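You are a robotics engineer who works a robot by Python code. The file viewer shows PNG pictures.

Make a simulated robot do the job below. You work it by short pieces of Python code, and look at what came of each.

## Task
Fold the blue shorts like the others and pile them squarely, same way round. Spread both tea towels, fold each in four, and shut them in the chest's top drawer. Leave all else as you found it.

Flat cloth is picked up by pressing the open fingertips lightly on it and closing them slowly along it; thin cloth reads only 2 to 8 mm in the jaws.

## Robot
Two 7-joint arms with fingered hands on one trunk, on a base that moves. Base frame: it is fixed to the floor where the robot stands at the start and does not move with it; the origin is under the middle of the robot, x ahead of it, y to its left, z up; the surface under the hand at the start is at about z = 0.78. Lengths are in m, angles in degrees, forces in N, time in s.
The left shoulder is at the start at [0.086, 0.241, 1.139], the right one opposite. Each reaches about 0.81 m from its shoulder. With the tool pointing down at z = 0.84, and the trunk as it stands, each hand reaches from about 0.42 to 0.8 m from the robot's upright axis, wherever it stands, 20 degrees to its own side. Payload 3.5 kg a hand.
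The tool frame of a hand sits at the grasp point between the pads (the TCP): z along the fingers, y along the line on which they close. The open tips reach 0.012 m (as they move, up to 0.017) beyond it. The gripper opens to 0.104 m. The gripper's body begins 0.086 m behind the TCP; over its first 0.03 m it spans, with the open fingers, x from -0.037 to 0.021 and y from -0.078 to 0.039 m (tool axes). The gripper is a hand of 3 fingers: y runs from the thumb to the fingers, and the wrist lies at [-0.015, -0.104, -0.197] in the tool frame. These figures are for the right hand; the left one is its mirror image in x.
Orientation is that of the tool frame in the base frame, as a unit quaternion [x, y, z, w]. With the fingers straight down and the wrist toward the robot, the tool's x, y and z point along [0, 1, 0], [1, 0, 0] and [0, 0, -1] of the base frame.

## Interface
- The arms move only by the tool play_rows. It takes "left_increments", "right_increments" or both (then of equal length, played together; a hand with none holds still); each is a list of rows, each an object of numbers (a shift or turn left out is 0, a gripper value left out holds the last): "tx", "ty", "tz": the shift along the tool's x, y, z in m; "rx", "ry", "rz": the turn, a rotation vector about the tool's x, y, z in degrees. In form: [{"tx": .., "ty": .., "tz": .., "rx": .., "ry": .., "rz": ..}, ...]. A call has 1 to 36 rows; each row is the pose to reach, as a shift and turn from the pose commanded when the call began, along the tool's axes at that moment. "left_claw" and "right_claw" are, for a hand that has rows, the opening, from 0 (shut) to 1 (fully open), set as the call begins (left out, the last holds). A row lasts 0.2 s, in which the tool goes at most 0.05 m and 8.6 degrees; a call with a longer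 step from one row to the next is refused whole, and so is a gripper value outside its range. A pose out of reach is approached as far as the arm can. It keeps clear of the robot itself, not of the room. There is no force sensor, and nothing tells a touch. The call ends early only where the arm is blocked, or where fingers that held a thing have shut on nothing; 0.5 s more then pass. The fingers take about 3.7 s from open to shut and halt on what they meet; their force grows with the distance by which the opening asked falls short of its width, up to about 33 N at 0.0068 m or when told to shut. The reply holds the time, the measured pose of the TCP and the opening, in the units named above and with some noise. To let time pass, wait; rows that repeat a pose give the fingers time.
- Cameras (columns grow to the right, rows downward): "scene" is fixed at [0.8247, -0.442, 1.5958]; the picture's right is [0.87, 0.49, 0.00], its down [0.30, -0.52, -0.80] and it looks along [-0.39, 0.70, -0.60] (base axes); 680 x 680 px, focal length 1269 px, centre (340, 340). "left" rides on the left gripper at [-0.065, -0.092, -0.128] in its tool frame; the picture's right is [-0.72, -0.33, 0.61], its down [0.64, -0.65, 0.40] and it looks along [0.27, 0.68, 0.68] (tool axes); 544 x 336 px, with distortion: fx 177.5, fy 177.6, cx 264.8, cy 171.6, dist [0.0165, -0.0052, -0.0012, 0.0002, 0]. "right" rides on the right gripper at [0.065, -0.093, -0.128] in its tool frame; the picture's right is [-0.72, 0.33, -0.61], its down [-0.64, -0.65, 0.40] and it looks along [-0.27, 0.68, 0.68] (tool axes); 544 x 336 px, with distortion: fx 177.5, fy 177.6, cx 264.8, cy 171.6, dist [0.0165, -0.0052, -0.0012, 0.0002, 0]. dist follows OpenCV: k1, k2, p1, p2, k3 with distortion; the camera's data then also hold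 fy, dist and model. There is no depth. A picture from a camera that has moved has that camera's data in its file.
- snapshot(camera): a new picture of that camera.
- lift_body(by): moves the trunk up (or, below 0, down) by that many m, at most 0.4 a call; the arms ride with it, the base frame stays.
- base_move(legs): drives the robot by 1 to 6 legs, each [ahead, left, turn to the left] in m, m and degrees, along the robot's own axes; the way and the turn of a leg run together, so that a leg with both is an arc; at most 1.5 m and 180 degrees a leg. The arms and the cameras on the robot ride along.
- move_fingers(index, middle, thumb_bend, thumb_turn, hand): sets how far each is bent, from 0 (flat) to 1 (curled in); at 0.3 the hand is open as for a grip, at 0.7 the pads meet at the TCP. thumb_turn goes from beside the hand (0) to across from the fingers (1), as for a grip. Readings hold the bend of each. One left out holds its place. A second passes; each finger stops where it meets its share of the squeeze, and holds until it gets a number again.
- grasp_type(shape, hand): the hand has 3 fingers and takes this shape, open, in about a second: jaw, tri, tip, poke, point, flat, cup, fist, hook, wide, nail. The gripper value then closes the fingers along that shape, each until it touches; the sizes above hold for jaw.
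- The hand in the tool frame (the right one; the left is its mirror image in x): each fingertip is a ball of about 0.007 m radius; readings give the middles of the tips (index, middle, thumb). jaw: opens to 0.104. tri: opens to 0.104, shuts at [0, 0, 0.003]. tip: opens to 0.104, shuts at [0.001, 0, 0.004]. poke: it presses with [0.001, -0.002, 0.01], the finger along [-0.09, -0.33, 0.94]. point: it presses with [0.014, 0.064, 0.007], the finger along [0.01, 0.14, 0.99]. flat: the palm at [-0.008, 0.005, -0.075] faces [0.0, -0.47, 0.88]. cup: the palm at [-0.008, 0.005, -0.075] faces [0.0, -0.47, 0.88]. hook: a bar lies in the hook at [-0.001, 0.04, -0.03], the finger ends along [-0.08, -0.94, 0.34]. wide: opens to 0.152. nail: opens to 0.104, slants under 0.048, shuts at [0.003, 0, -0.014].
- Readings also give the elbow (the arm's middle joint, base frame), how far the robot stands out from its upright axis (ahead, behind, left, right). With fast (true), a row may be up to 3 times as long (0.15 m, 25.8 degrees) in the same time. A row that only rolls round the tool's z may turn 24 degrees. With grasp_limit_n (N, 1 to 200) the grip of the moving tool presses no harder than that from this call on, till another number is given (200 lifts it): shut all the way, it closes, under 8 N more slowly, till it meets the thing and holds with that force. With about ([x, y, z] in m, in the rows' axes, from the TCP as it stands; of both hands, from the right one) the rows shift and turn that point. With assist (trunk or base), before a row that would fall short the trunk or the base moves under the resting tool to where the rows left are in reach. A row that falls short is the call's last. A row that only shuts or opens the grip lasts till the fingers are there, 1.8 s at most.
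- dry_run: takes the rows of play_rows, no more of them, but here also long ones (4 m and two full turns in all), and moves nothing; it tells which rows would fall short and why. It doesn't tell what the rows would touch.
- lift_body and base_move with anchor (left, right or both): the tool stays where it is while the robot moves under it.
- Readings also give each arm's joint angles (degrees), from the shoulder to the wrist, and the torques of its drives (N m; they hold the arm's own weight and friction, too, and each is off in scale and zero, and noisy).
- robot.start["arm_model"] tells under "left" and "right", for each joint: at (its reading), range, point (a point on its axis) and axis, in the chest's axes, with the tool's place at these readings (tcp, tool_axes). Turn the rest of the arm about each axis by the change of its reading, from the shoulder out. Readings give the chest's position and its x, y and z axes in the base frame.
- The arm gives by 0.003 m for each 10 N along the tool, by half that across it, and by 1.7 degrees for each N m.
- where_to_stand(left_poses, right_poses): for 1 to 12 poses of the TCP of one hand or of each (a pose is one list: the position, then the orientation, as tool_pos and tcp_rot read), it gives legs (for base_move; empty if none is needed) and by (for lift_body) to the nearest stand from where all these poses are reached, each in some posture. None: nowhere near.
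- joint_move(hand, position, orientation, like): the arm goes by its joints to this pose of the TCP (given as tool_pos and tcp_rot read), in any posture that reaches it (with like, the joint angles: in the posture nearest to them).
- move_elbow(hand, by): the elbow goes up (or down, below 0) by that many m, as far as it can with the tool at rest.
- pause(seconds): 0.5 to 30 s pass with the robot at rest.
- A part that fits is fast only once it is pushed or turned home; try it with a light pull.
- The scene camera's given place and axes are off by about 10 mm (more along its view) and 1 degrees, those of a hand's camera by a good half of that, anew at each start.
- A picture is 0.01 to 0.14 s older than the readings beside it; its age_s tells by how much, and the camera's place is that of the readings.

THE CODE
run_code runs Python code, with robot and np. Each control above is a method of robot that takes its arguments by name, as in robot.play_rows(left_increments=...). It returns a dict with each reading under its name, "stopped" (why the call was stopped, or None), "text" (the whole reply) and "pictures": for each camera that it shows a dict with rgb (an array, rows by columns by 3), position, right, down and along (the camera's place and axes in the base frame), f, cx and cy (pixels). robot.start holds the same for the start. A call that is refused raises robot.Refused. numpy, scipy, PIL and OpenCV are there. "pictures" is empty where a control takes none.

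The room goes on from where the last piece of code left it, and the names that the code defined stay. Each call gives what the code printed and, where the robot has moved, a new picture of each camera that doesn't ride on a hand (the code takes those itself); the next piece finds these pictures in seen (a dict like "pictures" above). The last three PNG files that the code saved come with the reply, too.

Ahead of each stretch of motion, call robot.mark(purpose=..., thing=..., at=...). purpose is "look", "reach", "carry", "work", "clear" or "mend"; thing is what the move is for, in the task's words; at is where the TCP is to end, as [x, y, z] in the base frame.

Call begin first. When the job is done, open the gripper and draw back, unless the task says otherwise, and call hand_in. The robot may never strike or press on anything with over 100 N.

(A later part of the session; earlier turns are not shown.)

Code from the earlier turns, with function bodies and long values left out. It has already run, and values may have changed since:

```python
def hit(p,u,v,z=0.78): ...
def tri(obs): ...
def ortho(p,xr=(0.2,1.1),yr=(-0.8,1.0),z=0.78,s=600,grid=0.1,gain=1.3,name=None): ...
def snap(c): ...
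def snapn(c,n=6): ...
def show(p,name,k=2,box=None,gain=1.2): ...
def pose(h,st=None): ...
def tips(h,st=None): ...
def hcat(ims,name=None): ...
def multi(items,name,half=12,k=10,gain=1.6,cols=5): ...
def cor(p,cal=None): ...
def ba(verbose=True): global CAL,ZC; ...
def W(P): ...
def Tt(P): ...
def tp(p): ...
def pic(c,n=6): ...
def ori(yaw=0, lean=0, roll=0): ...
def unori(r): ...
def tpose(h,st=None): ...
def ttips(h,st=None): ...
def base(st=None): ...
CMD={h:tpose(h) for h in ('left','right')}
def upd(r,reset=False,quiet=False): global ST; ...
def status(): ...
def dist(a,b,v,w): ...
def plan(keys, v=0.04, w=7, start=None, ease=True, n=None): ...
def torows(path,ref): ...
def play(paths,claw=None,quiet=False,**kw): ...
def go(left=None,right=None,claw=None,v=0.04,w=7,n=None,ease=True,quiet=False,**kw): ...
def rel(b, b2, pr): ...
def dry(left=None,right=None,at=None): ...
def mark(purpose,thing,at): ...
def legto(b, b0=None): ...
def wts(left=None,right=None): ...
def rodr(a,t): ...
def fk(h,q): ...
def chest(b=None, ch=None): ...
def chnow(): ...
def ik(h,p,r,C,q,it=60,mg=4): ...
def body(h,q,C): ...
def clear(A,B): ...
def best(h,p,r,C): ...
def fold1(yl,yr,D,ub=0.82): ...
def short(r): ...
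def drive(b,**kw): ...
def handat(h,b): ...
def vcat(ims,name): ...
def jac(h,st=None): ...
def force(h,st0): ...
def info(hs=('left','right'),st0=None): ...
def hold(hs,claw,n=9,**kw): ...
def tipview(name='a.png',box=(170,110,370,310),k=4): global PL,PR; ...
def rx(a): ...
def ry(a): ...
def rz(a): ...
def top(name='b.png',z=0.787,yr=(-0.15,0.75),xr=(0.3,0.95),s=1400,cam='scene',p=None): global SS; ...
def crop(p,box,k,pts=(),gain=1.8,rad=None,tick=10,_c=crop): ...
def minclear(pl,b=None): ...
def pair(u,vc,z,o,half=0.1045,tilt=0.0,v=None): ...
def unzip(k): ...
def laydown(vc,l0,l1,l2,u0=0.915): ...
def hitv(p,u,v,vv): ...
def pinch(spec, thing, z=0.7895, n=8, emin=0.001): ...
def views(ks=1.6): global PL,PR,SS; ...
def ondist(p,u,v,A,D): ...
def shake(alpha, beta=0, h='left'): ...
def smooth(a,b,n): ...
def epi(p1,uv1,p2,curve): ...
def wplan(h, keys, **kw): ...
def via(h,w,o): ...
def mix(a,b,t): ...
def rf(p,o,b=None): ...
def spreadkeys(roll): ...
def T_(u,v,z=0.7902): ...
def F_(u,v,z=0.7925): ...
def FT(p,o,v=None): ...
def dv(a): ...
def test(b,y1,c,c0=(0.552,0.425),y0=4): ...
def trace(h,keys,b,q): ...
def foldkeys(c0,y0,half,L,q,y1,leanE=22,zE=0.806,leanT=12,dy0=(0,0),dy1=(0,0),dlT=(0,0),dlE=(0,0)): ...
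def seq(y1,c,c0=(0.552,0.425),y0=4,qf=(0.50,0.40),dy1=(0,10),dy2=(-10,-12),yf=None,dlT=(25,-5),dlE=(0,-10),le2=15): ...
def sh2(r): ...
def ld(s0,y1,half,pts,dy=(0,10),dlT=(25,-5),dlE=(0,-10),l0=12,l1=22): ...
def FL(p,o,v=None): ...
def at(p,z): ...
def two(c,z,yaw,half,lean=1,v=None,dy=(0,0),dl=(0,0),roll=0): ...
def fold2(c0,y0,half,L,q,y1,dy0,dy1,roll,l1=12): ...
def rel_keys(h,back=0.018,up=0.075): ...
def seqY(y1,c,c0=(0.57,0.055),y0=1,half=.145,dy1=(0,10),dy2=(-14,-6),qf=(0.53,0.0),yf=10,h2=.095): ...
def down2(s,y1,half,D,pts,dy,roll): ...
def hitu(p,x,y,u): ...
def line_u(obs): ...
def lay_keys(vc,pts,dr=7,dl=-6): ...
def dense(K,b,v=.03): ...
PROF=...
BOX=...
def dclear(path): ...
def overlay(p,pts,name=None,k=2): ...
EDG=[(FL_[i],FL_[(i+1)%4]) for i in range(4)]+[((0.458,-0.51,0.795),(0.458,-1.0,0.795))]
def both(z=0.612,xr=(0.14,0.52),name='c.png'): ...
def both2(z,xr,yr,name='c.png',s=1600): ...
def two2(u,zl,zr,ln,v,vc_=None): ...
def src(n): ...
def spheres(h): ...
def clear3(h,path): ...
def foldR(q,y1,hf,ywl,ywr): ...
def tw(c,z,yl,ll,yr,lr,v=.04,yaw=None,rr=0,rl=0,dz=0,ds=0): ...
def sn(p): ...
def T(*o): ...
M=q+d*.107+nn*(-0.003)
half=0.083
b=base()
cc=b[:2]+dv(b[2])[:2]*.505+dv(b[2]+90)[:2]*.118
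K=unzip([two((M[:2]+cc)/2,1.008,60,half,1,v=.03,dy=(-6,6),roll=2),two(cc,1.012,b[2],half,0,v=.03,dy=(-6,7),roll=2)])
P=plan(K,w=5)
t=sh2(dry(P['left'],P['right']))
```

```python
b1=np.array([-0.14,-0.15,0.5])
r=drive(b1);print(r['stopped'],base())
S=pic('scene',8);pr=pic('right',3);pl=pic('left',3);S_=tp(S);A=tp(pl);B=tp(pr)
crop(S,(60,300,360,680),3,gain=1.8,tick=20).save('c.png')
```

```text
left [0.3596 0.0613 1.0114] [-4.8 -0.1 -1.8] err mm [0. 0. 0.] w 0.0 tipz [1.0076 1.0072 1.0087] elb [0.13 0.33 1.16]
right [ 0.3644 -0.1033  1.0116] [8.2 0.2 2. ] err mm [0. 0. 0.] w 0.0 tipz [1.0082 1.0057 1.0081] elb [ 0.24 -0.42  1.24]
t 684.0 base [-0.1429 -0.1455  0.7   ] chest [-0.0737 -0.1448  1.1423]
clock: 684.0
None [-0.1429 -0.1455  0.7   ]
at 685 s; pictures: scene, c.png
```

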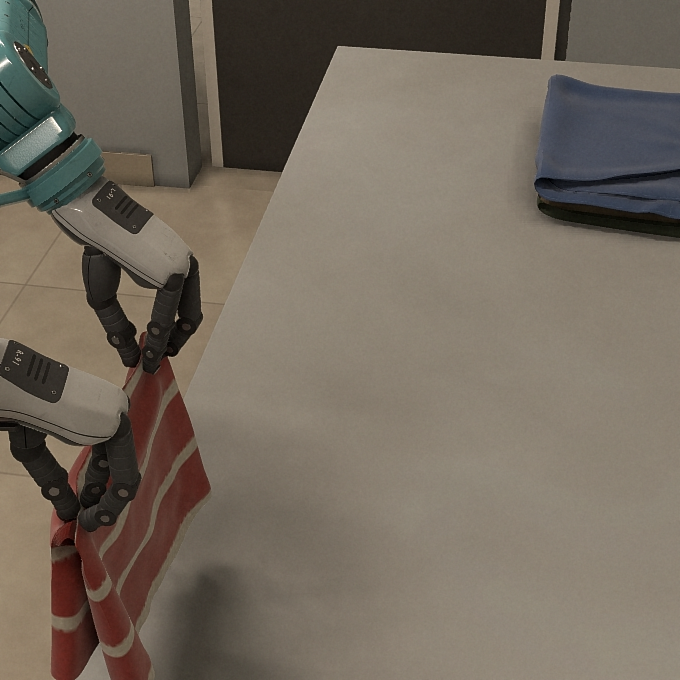

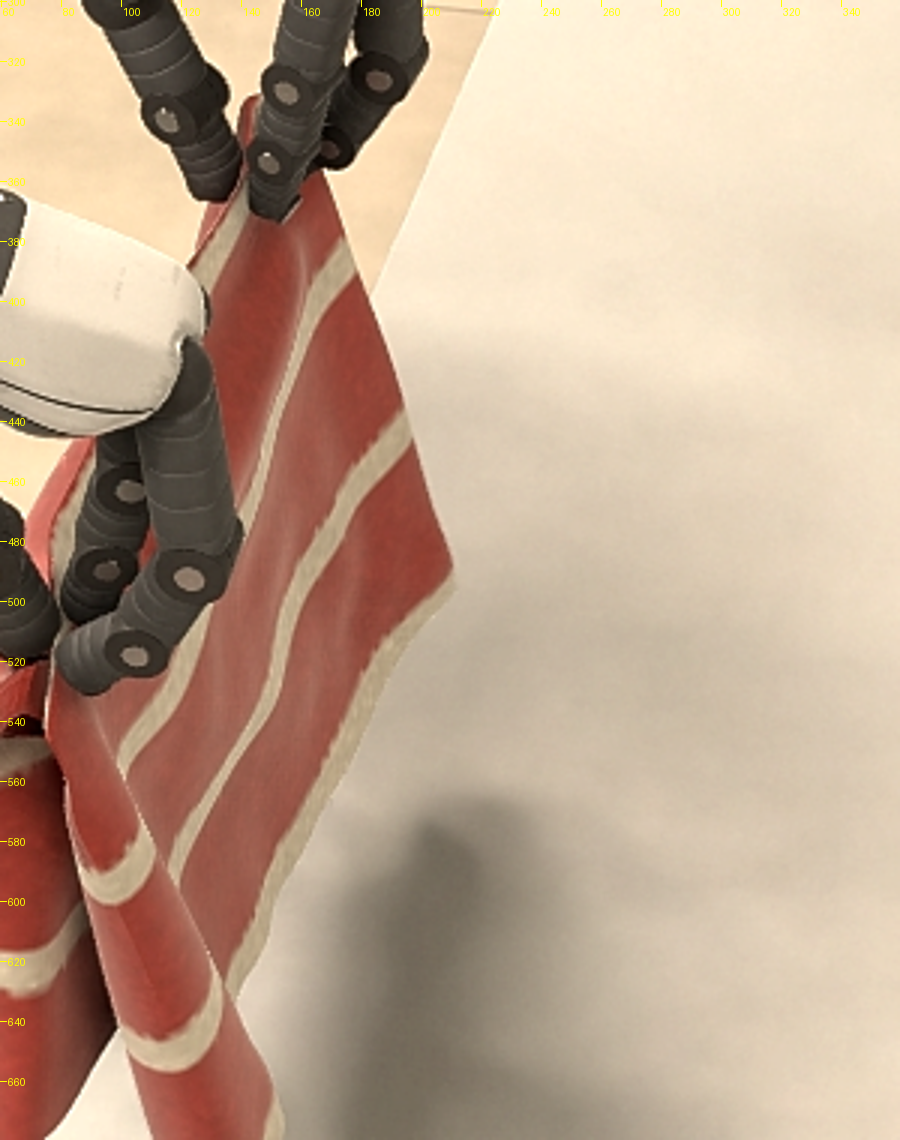

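```python
pr=pic('right',6);pl=pic('left',6);A=tp(pl);B=tp(pr)
crop(pl,(240,30,490,280),4,gain=1.5).save('a.png');crop(pr,(45,50,295,300),4,gain=1.5).save('b.png')
c_=(CMD['left'][0]+CMD['right'][0])/2;print(c_)
print(EDG)
for px,vs in [((211,493),(0.085,0.095,0.105)),((154,678),(-0.14,-0.13,-0.12)),((137,630),(-0.08,-0.06,-0.04))]:
    print(px,[np.round(hitv(S_,*px,v_),3) for v_ in vs])
```

```text
[ 0.362  -0.021   1.0115]
[((0.157, -0.568, 0.614), (0.508, -0.568, 0.614)), ((0.508, -0.568, 0.614), (0.508, -0.935, 0.614)), ((0.508, -0.935, 0.614), (0.157, -0.935, 0.614)), ((0.157, -0.935, 0.614), (0.157, -0.568, 0.614)), ((0.458, -0.51, 0.795), (0.458, -1.0, 0.795))]
(211, 493) [array([0.39 , 0.085, 0.848]), array([0.387, 0.095, 0.838]), array([0.384, 0.105, 0.828])]
(154, 678) [array([ 0.411, -0.14 ,  0.885]), array([ 0.407, -0.13 ,  0.872]), array([ 0.402, -0.12 ,  0.858])]
(137, 630) [array([ 0.377, -0.08 ,  0.859]), array([ 0.368, -0.06 ,  0.834]), array([ 0.36 , -0.04 ,  0.809])]
at 685 s; pictures: a.png, b.png
```

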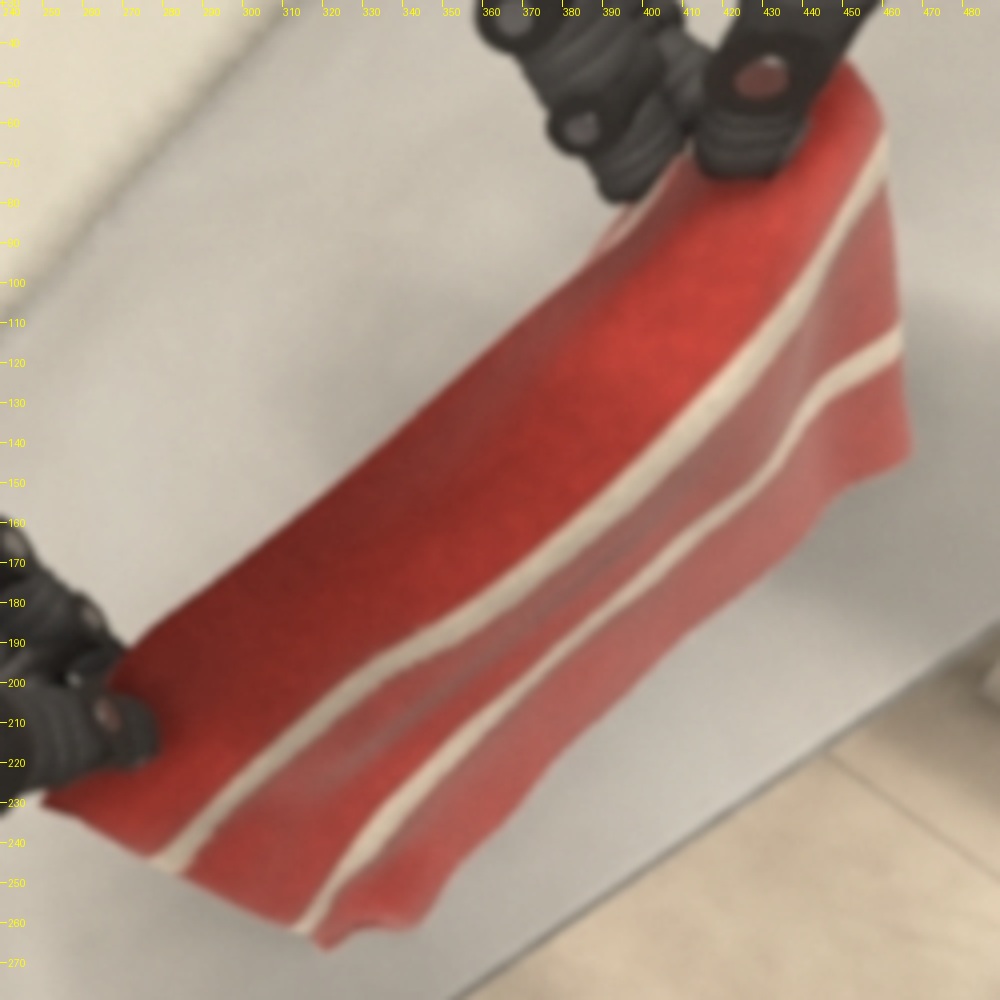

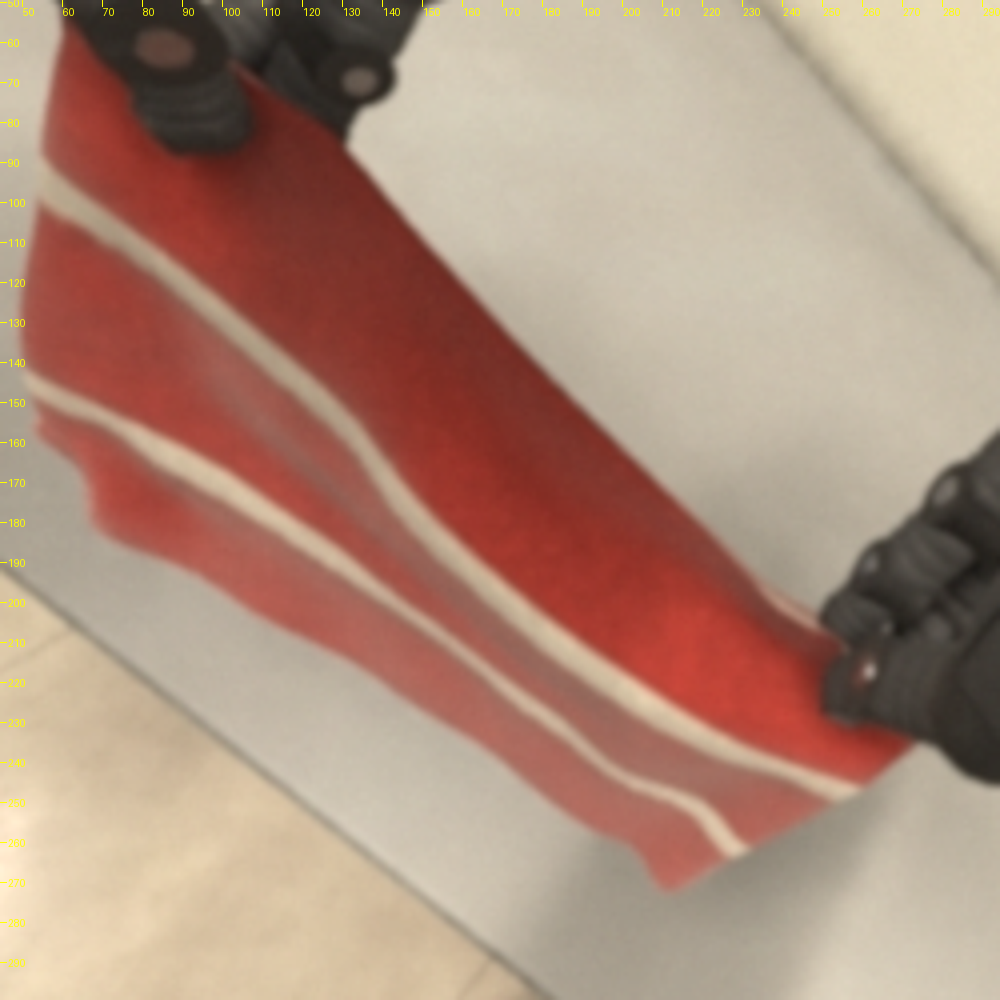

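```python
def T2(*o):
    r=tri(list(o));return np.round(r[0]-c_,3),np.round(np.array(r[1]),1).tolist()
print('near R corner',T2((A,467,143),(B,211,272)))
print('near L ear',T2((A,343,261),(B,68,180)))
print('near L 2',T2((A,321,267),(B,53,157)))
print('s1 L',T2((A,314,262),(B,50,145)),'s1 R',T2((A,464,114),(B,229,263)))
print('s2 L',T2((A,281,246),(B,55,95)),'s2 R',T2((A,460,68),(B,256,248)))
print(BOX,PROF)
```

```text
near R corner (array([-0.032, -0.115, -0.137]), [[0.8, 0.3], [0.3, -0.5]])
near L ear (array([-0.052,  0.079, -0.136]), [[0.0, 0.0], [0.0, -0.0]])
near L 2 (array([-0.045,  0.107, -0.131]), [[0.5, 0.5], [0.7, -0.5]])
s1 L (array([-0.046,  0.1  , -0.096]), [[0.9, 0.9], [1.3, -1.0]]) s1 R (array([-0.024, -0.112, -0.087]), [[1.4, 0.4], [0.5, -1.0]])
s2 L (array([-0.031,  0.103, -0.04 ]), [[0.4, 0.4], [0.5, -0.4]]) s2 R (array([-0.017, -0.108, -0.029]), [[1.2, 0.4], [0.4, -0.8]])
{'top': (0.456, 0.93, 0.772, 0.797), 'back': (0.508, 0.53, 0.6, 0.705), 'panel': (0.115, 0.137, 0.57, 0.771), 'inner': (0.137, 0.157, 0.6, 0.705)} [[ 0.     0.015  0.008]
 [ 0.     0.033 -0.018]
 [ 0.     0.047 -0.039]
 [ 0.     0.047 -0.065]
 [ 0.     0.046 -0.093]
 [ 0.     0.024 -0.121]
 [ 0.     0.    -0.147]
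 [ 0.    -0.018 -0.165]
 [ 0.    -0.045 -0.2  ]
 [ 0.    -0.05  -0.092]
 [ 0.    -0.045 -0.056]
 [ 0.    -0.027 -0.011]
 [ 0.    -0.078 -0.116]
 [ 0.    -0.118 -0.128]
 [ 0.    -0.1   -0.105]
 [ 0.    -0.145 -0.18 ]]
at 685 s; pictures: none, as the robot has not moved
```

```python
b2=np.array([-0.19,-0.845,0.5])
r=drive(b2);print(r['stopped'],base())
pr=pic('right',4);pl=pic('left',4);A=tp(pl);B=tp(pr)
overlay(pl,EDG,'a.png');overlay(pr,EDG,'b.png');both(z=.612)
```

```text
left [ 0.3153 -0.6518  1.0111] [-5.5 -0.  -1.8] err mm [0. 0. 0.] w 0.0 tipz [1.0073 1.0069 1.0084] elb [ 0.09 -0.38  1.16]
right [ 0.3175 -0.8157  1.0114] [7.4 0.3 1.9] err mm [0. 0. 0.] w 0.0 tipz [1.0079 1.0056 1.0079] elb [ 0.18 -1.13  1.24]
t 689.1 base [-0.1857 -0.8544  0.3   ] chest [-0.121  -0.8509  1.1423]
clock: 689.1
None [-0.1857 -0.8544  0.3   ]
at 690 s; pictures: scene, a.png, b.png, c.png
```

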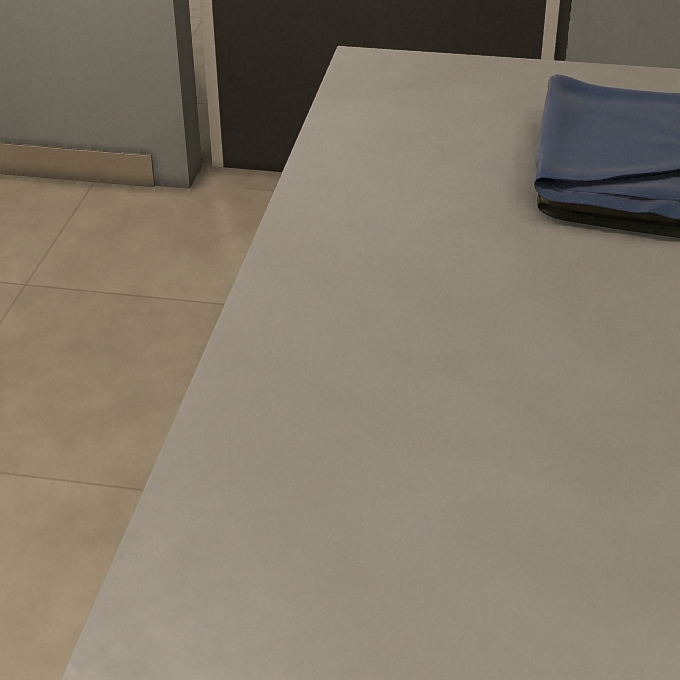

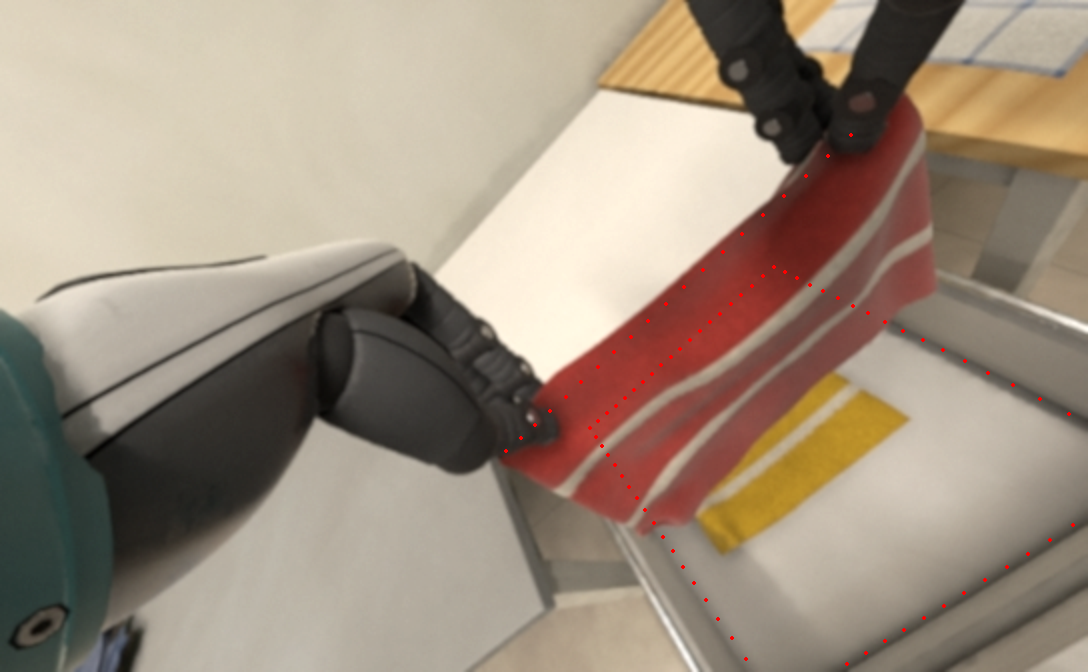

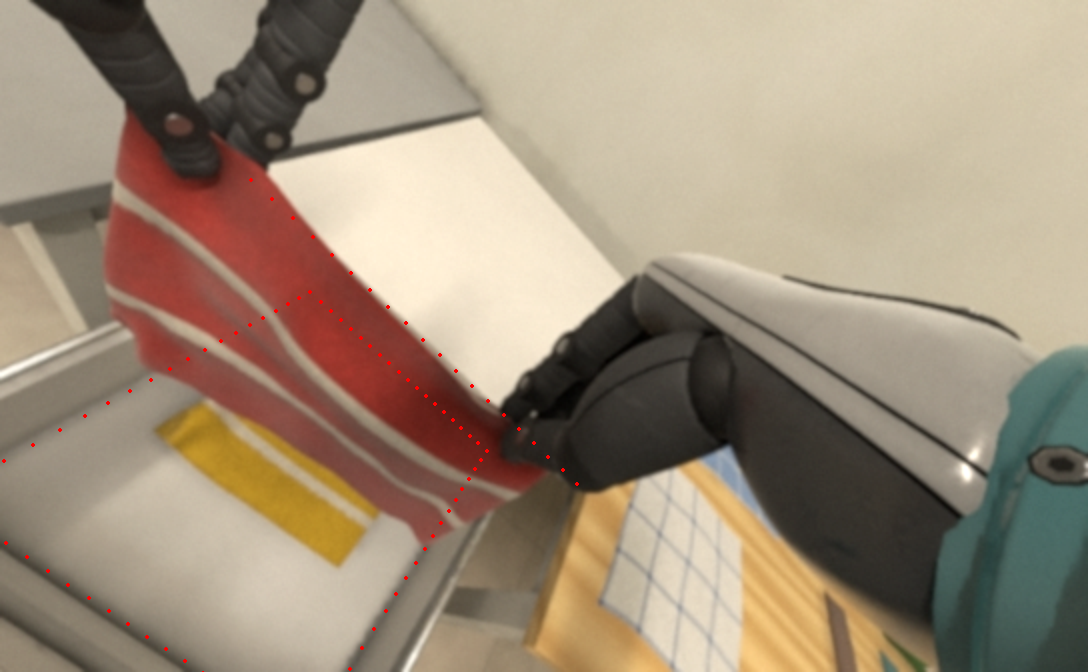

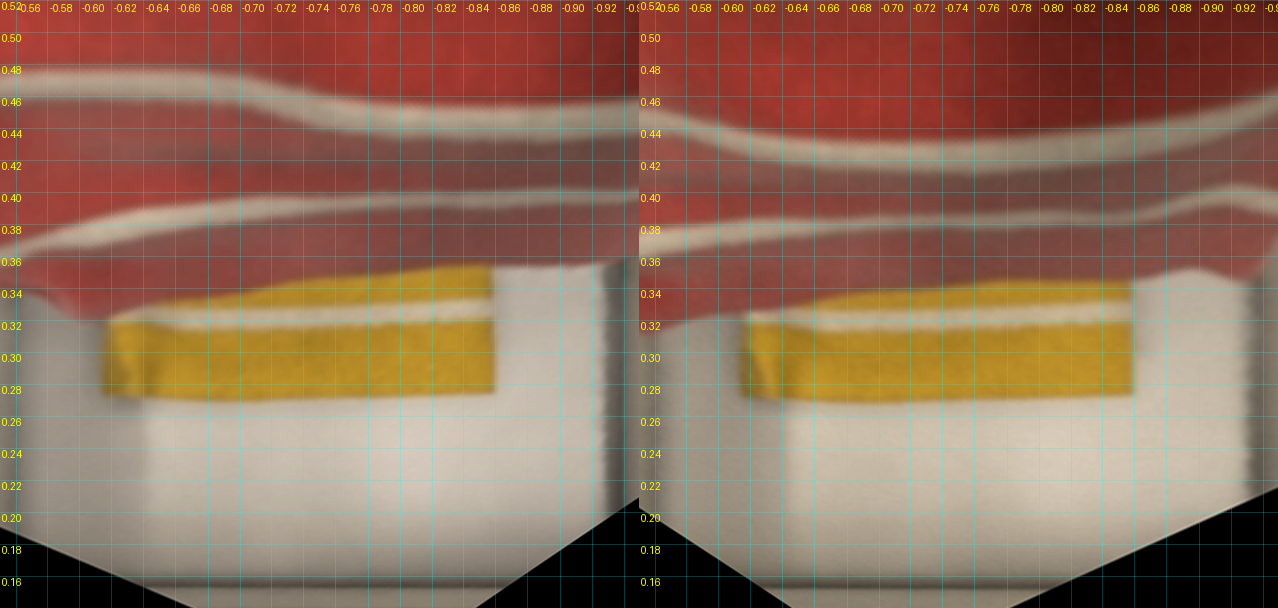

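```python
vc=-0.741
K=unzip([two2(0.278,0.91,0.91,-3,.035),two2(0.245,0.832,0.832,-6,.03),two2(0.217,0.797,0.795,-9,.018)])
P=plan(K)
K2=unzip([two2(u,z,z-.002,ln,.016) for u,z,ln in [(0.226,0.780,-9),(0.27,0.769,-8),(0.311,0.750,-7),(0.346,0.722,-6),(0.373,0.687,-6),(0.392,0.65,-7)]])
P2=plan(K2,start={h:P[h][-1] for h in P})
t=sh2(dry(P['left'],P['right']));print(len(P['left']),len(P2['left']),dclear(P['left']),dclear(P2['left']),minclear(P),t,sh2(dry(P['left']+P2['left'],P['right']+P2['right'])))
if t=='OK':
    mark('carry','red tea towel',K2['left'][-1][0]);play(P);info()
    pr=pic('right',4);pl=pic('left',4);A=tp(pl);B=tp(pr)
    overlay(pl,EDG,'a.png');overlay(pr,EDG,'b.png');both(z=.602)
```

```text
11 17 {'top': 0.174, 'back': 0.265, 'panel': 0.069, 'inner': 0.11} {'top': 0.023, 'back': 0.062, 'panel': 0.067, 'inner': 0.1} 0.013 OK OK
left [ 0.2163 -0.6595  0.7963] [-6.  -8.8 -1.8] err mm [-0.7 -1.5 -0.7] w 0.0 tipz [0.7923 0.7928 0.7957] elb [ 0.07 -0.37  1.07]
right [ 0.2167 -0.8239  0.7947] [ 6.9 -8.9  2.4] err mm [-0.3  0.1 -0.3] w 0.0 tipz [0.7911 0.7903 0.7932] elb [ 0.2  -1.11  1.11]
t 692.8 base [-0.1858 -0.8548  0.3   ] chest [-0.1212 -0.8518  1.1423]
  left cmdz 0.7970 err [-0.7 -1.5 -0.7] w 0.0 tips [[1.6, 4.0], [1.0, 3.1], [-13.2, 2.8]] low [0.7853 0.7858 0.7887] F 
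  right cmdz 0.7950 err [-0.3  0.1 -0.3] w 0.0 tips [[1.5, 3.7], [3.2, 3.5], [-12.3, 3.4]] low [0.7841 0.7833 0.7862] F
at 694 s; pictures: scene, a.png, b.png, c.png
```

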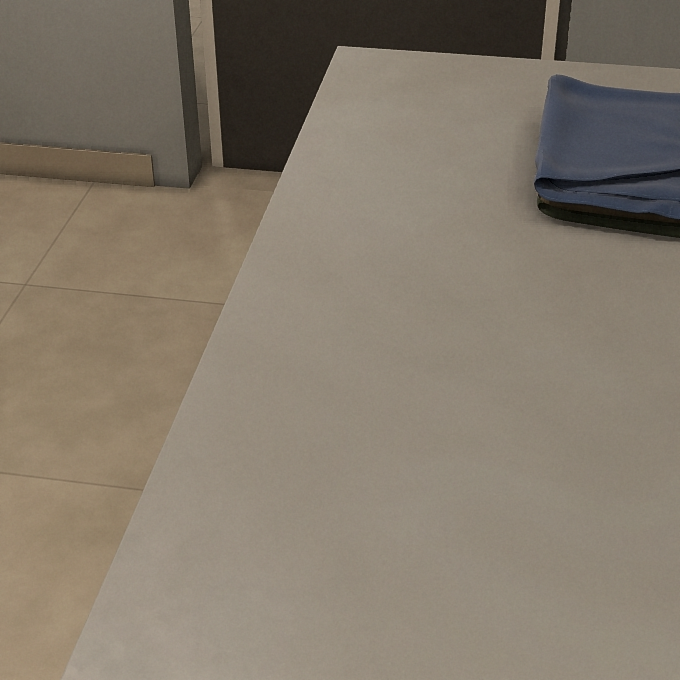

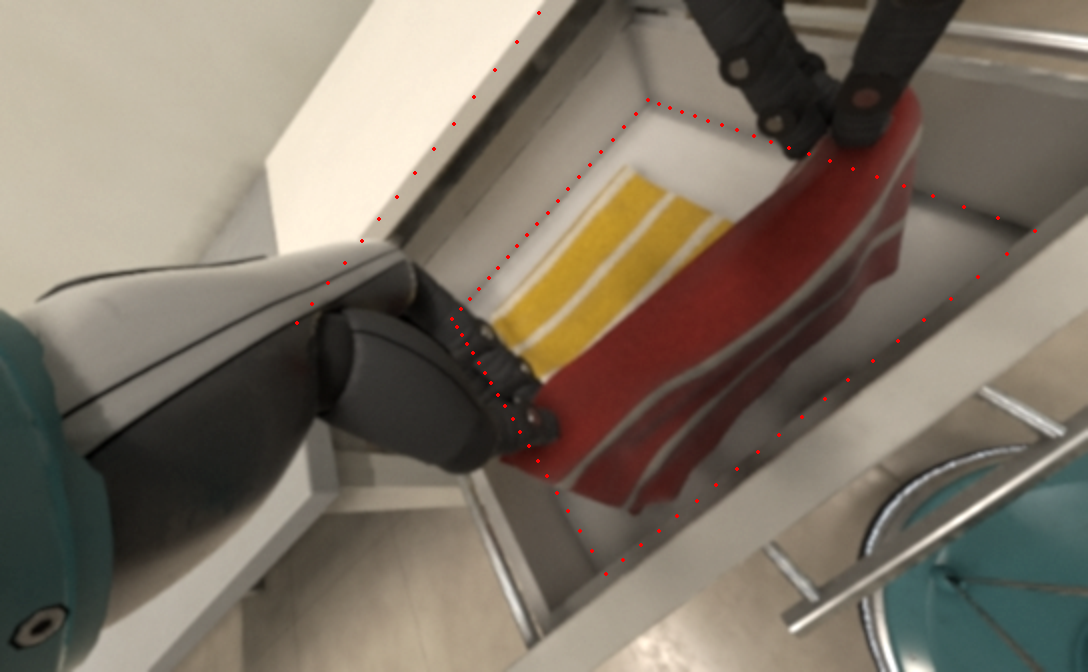

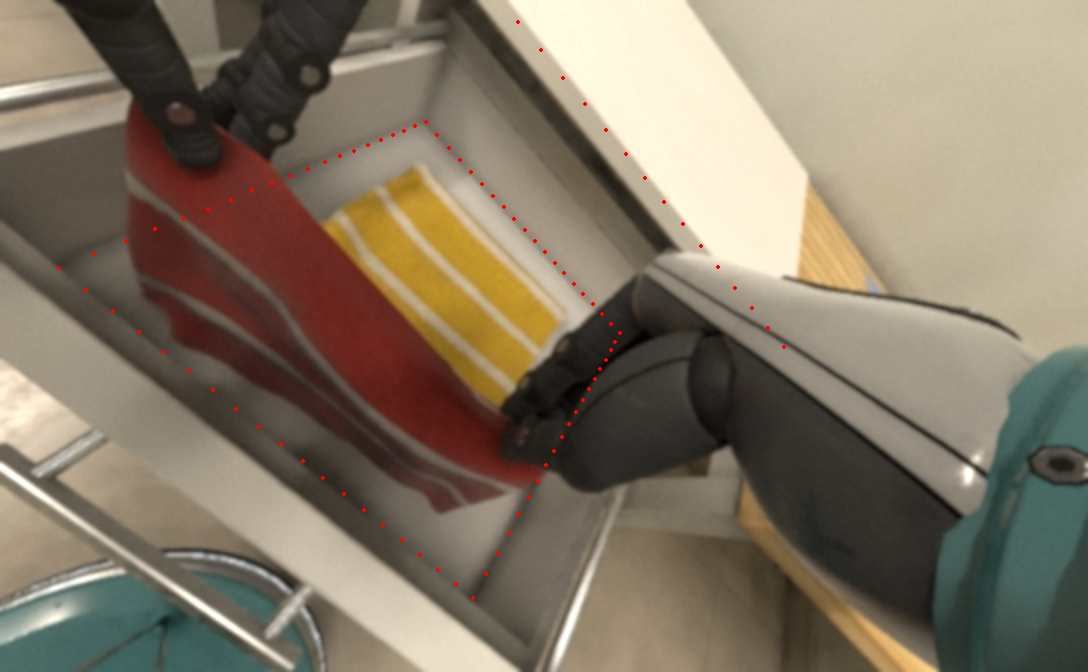

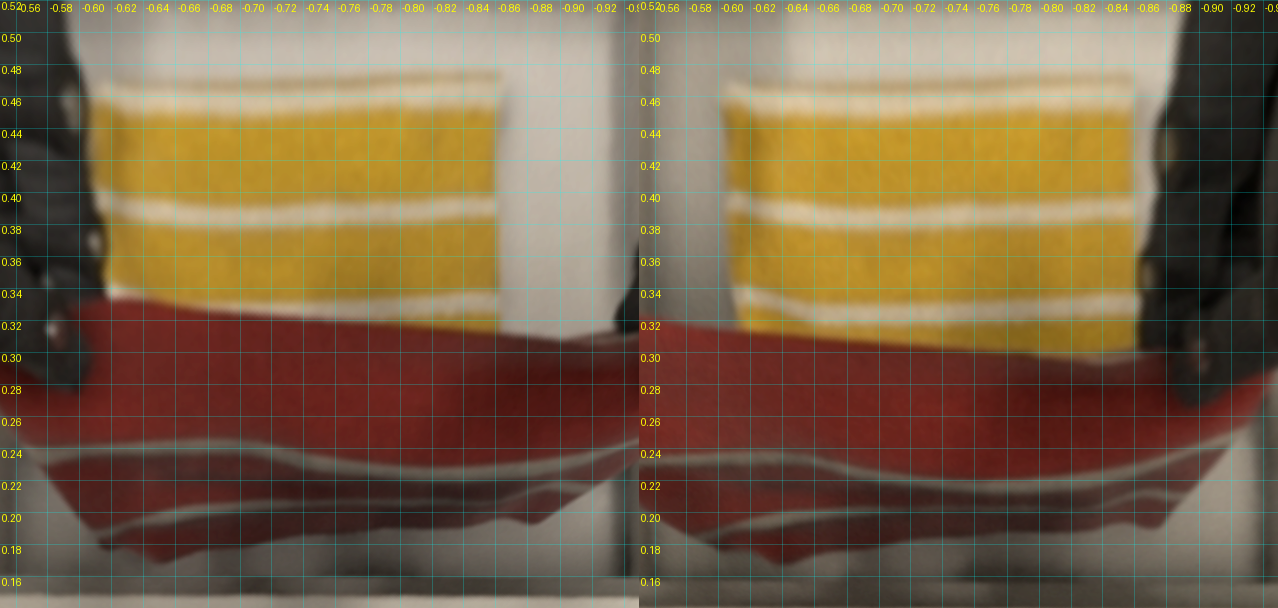

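```python
K2=unzip([two2(u,z,z-.003,ln,.016) for u,z,ln in [(0.226,0.779,-9),(0.27,0.767,-8),(0.311,0.748,-7)]])
P2=plan(K2);t=sh2(dry(P2['left'],P2['right']));print(len(P2['left']),dclear(P2['left']),t)
if t=='OK':
    play(P2);info()
    pr=pic('right',4);pl=pic('left',4);A=tp(pl);B=tp(pr)
    crop(pl,(240,20,520,320),4,gain=2.).save('a.png');crop(pr,(20,40,300,320),4,gain=2.).save('b.png');both(z=.605)
```

```text
9 {'top': 0.091, 'back': 0.164, 'panel': 0.067, 'inner': 0.1} OK
left [ 0.3104 -0.6601  0.7474] [-6.2 -7.1 -1.6] err mm [-0.6 -2.  -0.6] w 0.0 tipz [0.7434 0.7439 0.7463] elb [ 0.1  -0.4   1.06]
right [ 0.3092 -0.8241  0.7447] [ 7.3 -7.   2.8] err mm [-1.8 -0.2 -0.3] w 0.0 tipz [0.7412 0.7403 0.7427] elb [ 0.2  -1.1   1.08]
t 696.1 base [-0.1858 -0.8548  0.3   ] chest [-0.121  -0.8519  1.1414]
  left cmdz 0.7480 err [-0.6 -2.  -0.6] w 0.0 tips [[1.6, 4.0], [1.0, 3.1], [-13.2, 2.8]] low [0.7364 0.7369 0.7393] F 
  right cmdz 0.7450 err [-1.8 -0.2 -0.3] w 0.0 tips [[1.5, 3.7], [3.2, 3.5], [-12.3, 3.4]] low [0.7342 0.7333 0.7357] F
at 696 s; pictures: scene, a.png, b.png, c.png
```

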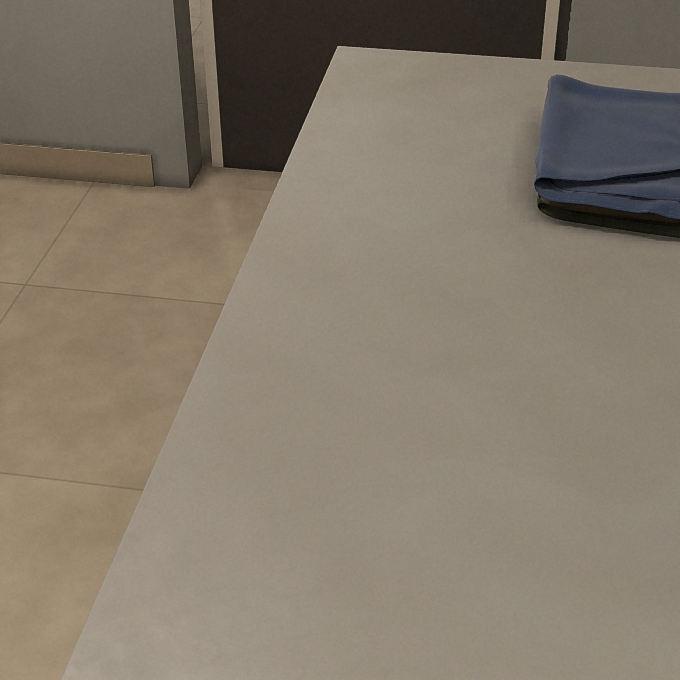

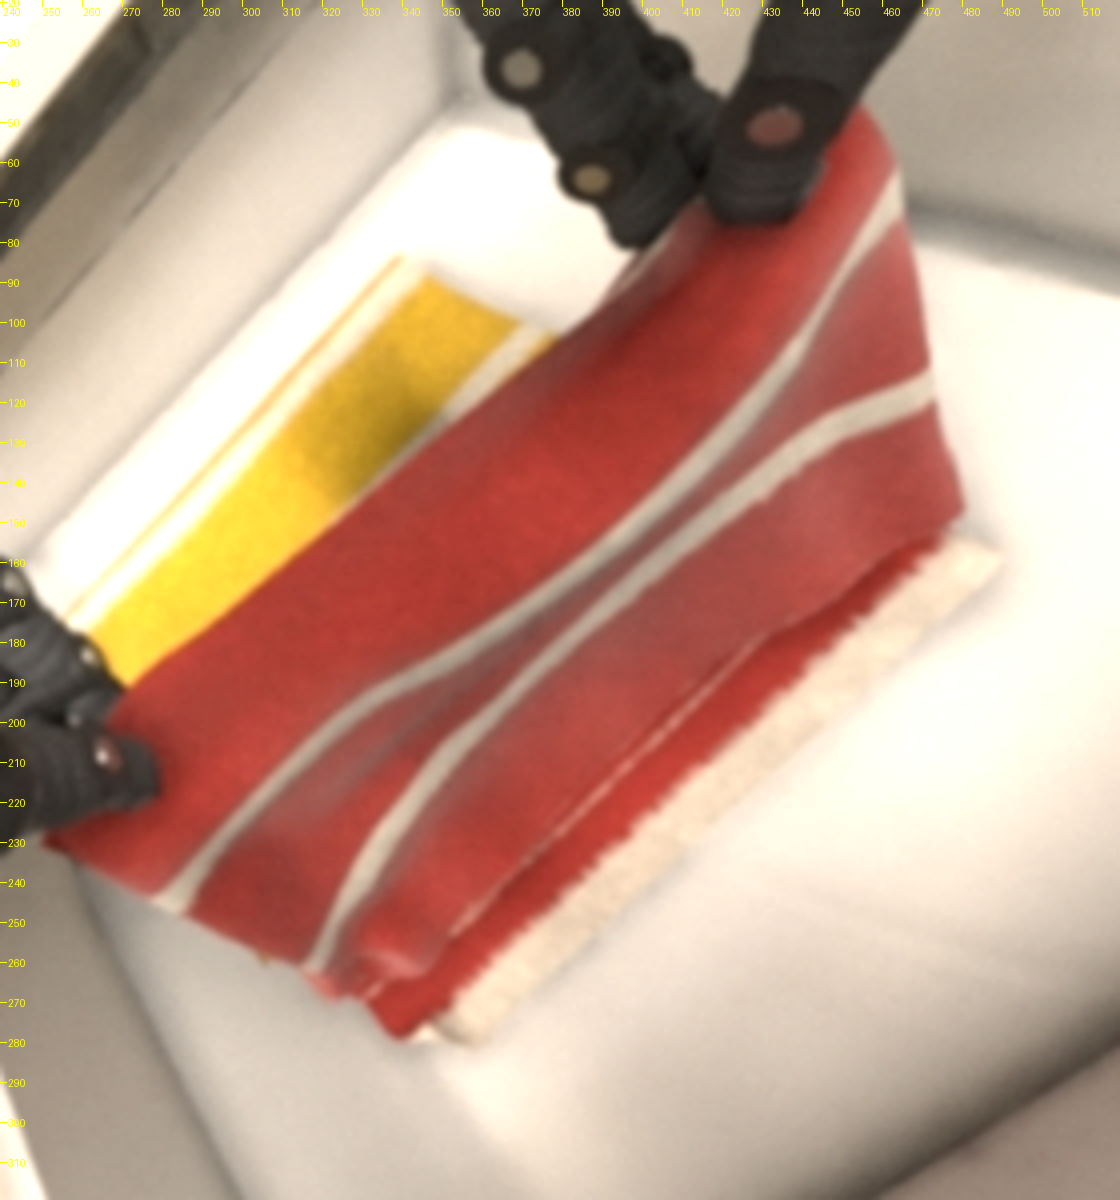

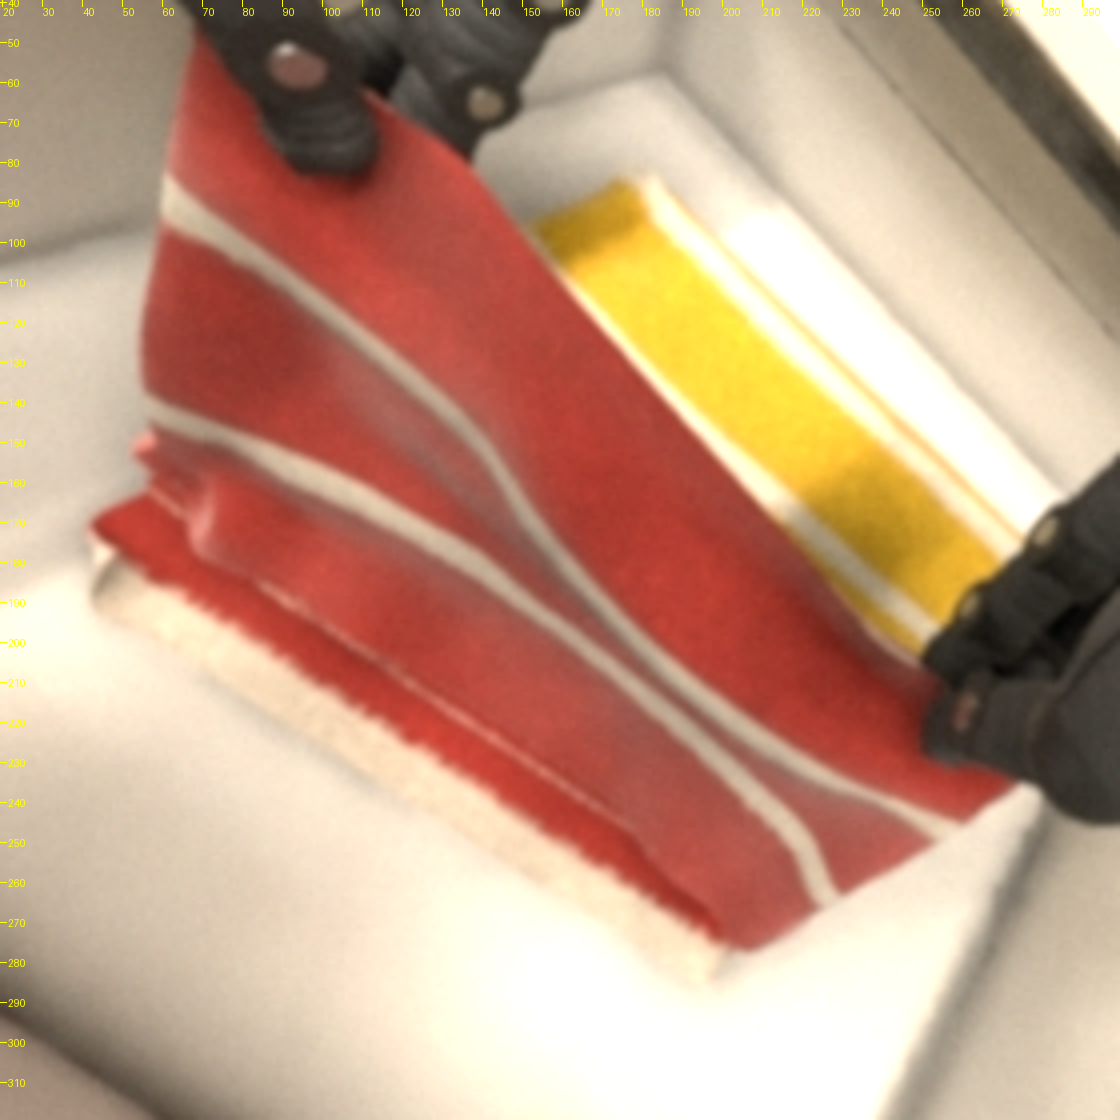

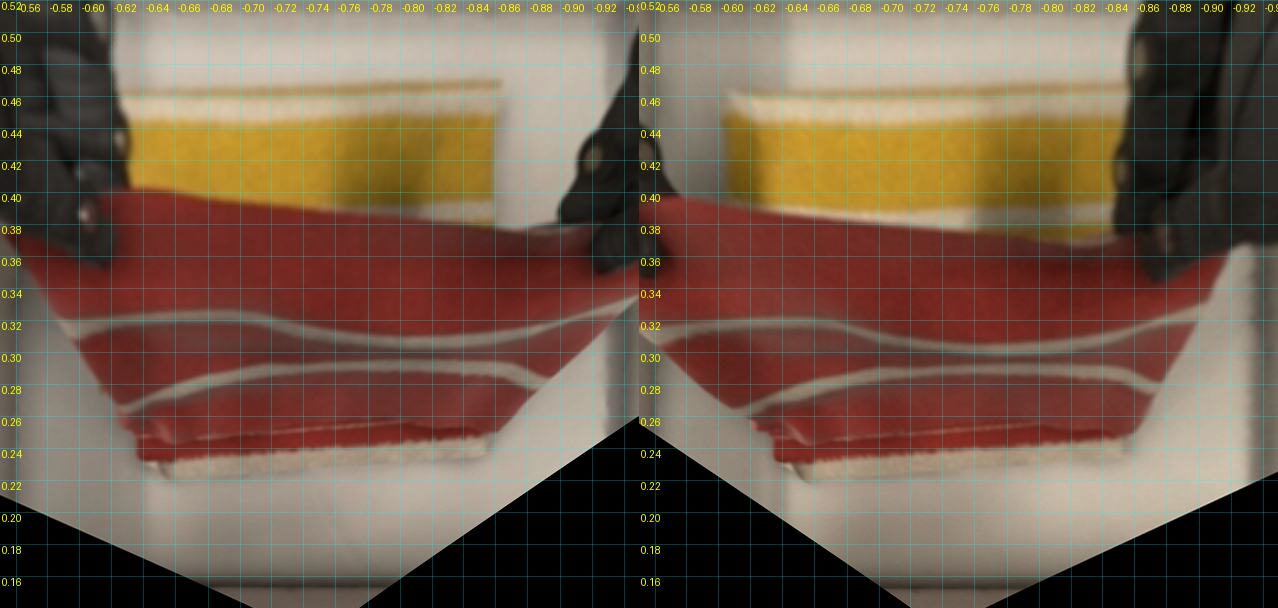

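```python
K2=unzip([two2(u,z,z-.002,ln,v) for u,z,ln,v in [(0.348,0.721,-6,.018),(0.377,0.686,-6,.018),(0.396,0.650,-7,.012)]])
P2=plan(K2);t=sh2(dry(P2['left'],P2['right']));print(len(P2['left']),dclear(P2['left']),t)
if t=='OK':
    play(P2);info()
    pr=pic('right',4);pl=pic('left',4);A=tp(pl);B=tp(pr)
    overlay(pl,EDG,'a.png');overlay(pr,EDG,'b.png');both(z=.62)
```

```text
10 {'top': 0.019, 'back': 0.058, 'panel': 0.13, 'inner': 0.146} OK
left [ 0.3957 -0.6592  0.6494] [-6.3 -6.6 -1.8] err mm [-0.3 -1.2 -0.6] w 0.0 tipz [0.6455 0.6459 0.6483] elb [ 0.14 -0.48  1.01]
right [ 0.395  -0.8232  0.6476] [ 6.9 -6.8  2.6] err mm [-1.   0.8 -0.4] w 0.0 tipz [0.644  0.6432 0.6456] elb [ 0.16 -1.04  1.  ]
t 698.7 base [-0.1858 -0.8548  0.3   ] chest [-0.1215 -0.8517  1.143 ]
  left cmdz 0.6500 err [-0.3 -1.2 -0.6] w 0.0 tips [[1.6, 4.0], [1.0, 3.1], [-13.2, 2.8]] low [0.6385 0.6389 0.6413] F 
  right cmdz 0.6480 err [-1.   0.8 -0.4] w 0.0 tips [[1.5, 3.7], [3.2, 3.5], [-12.3, 3.4]] low [0.637  0.6362 0.6386] F
at 699 s; pictures: scene, a.png, b.png, c.png
```

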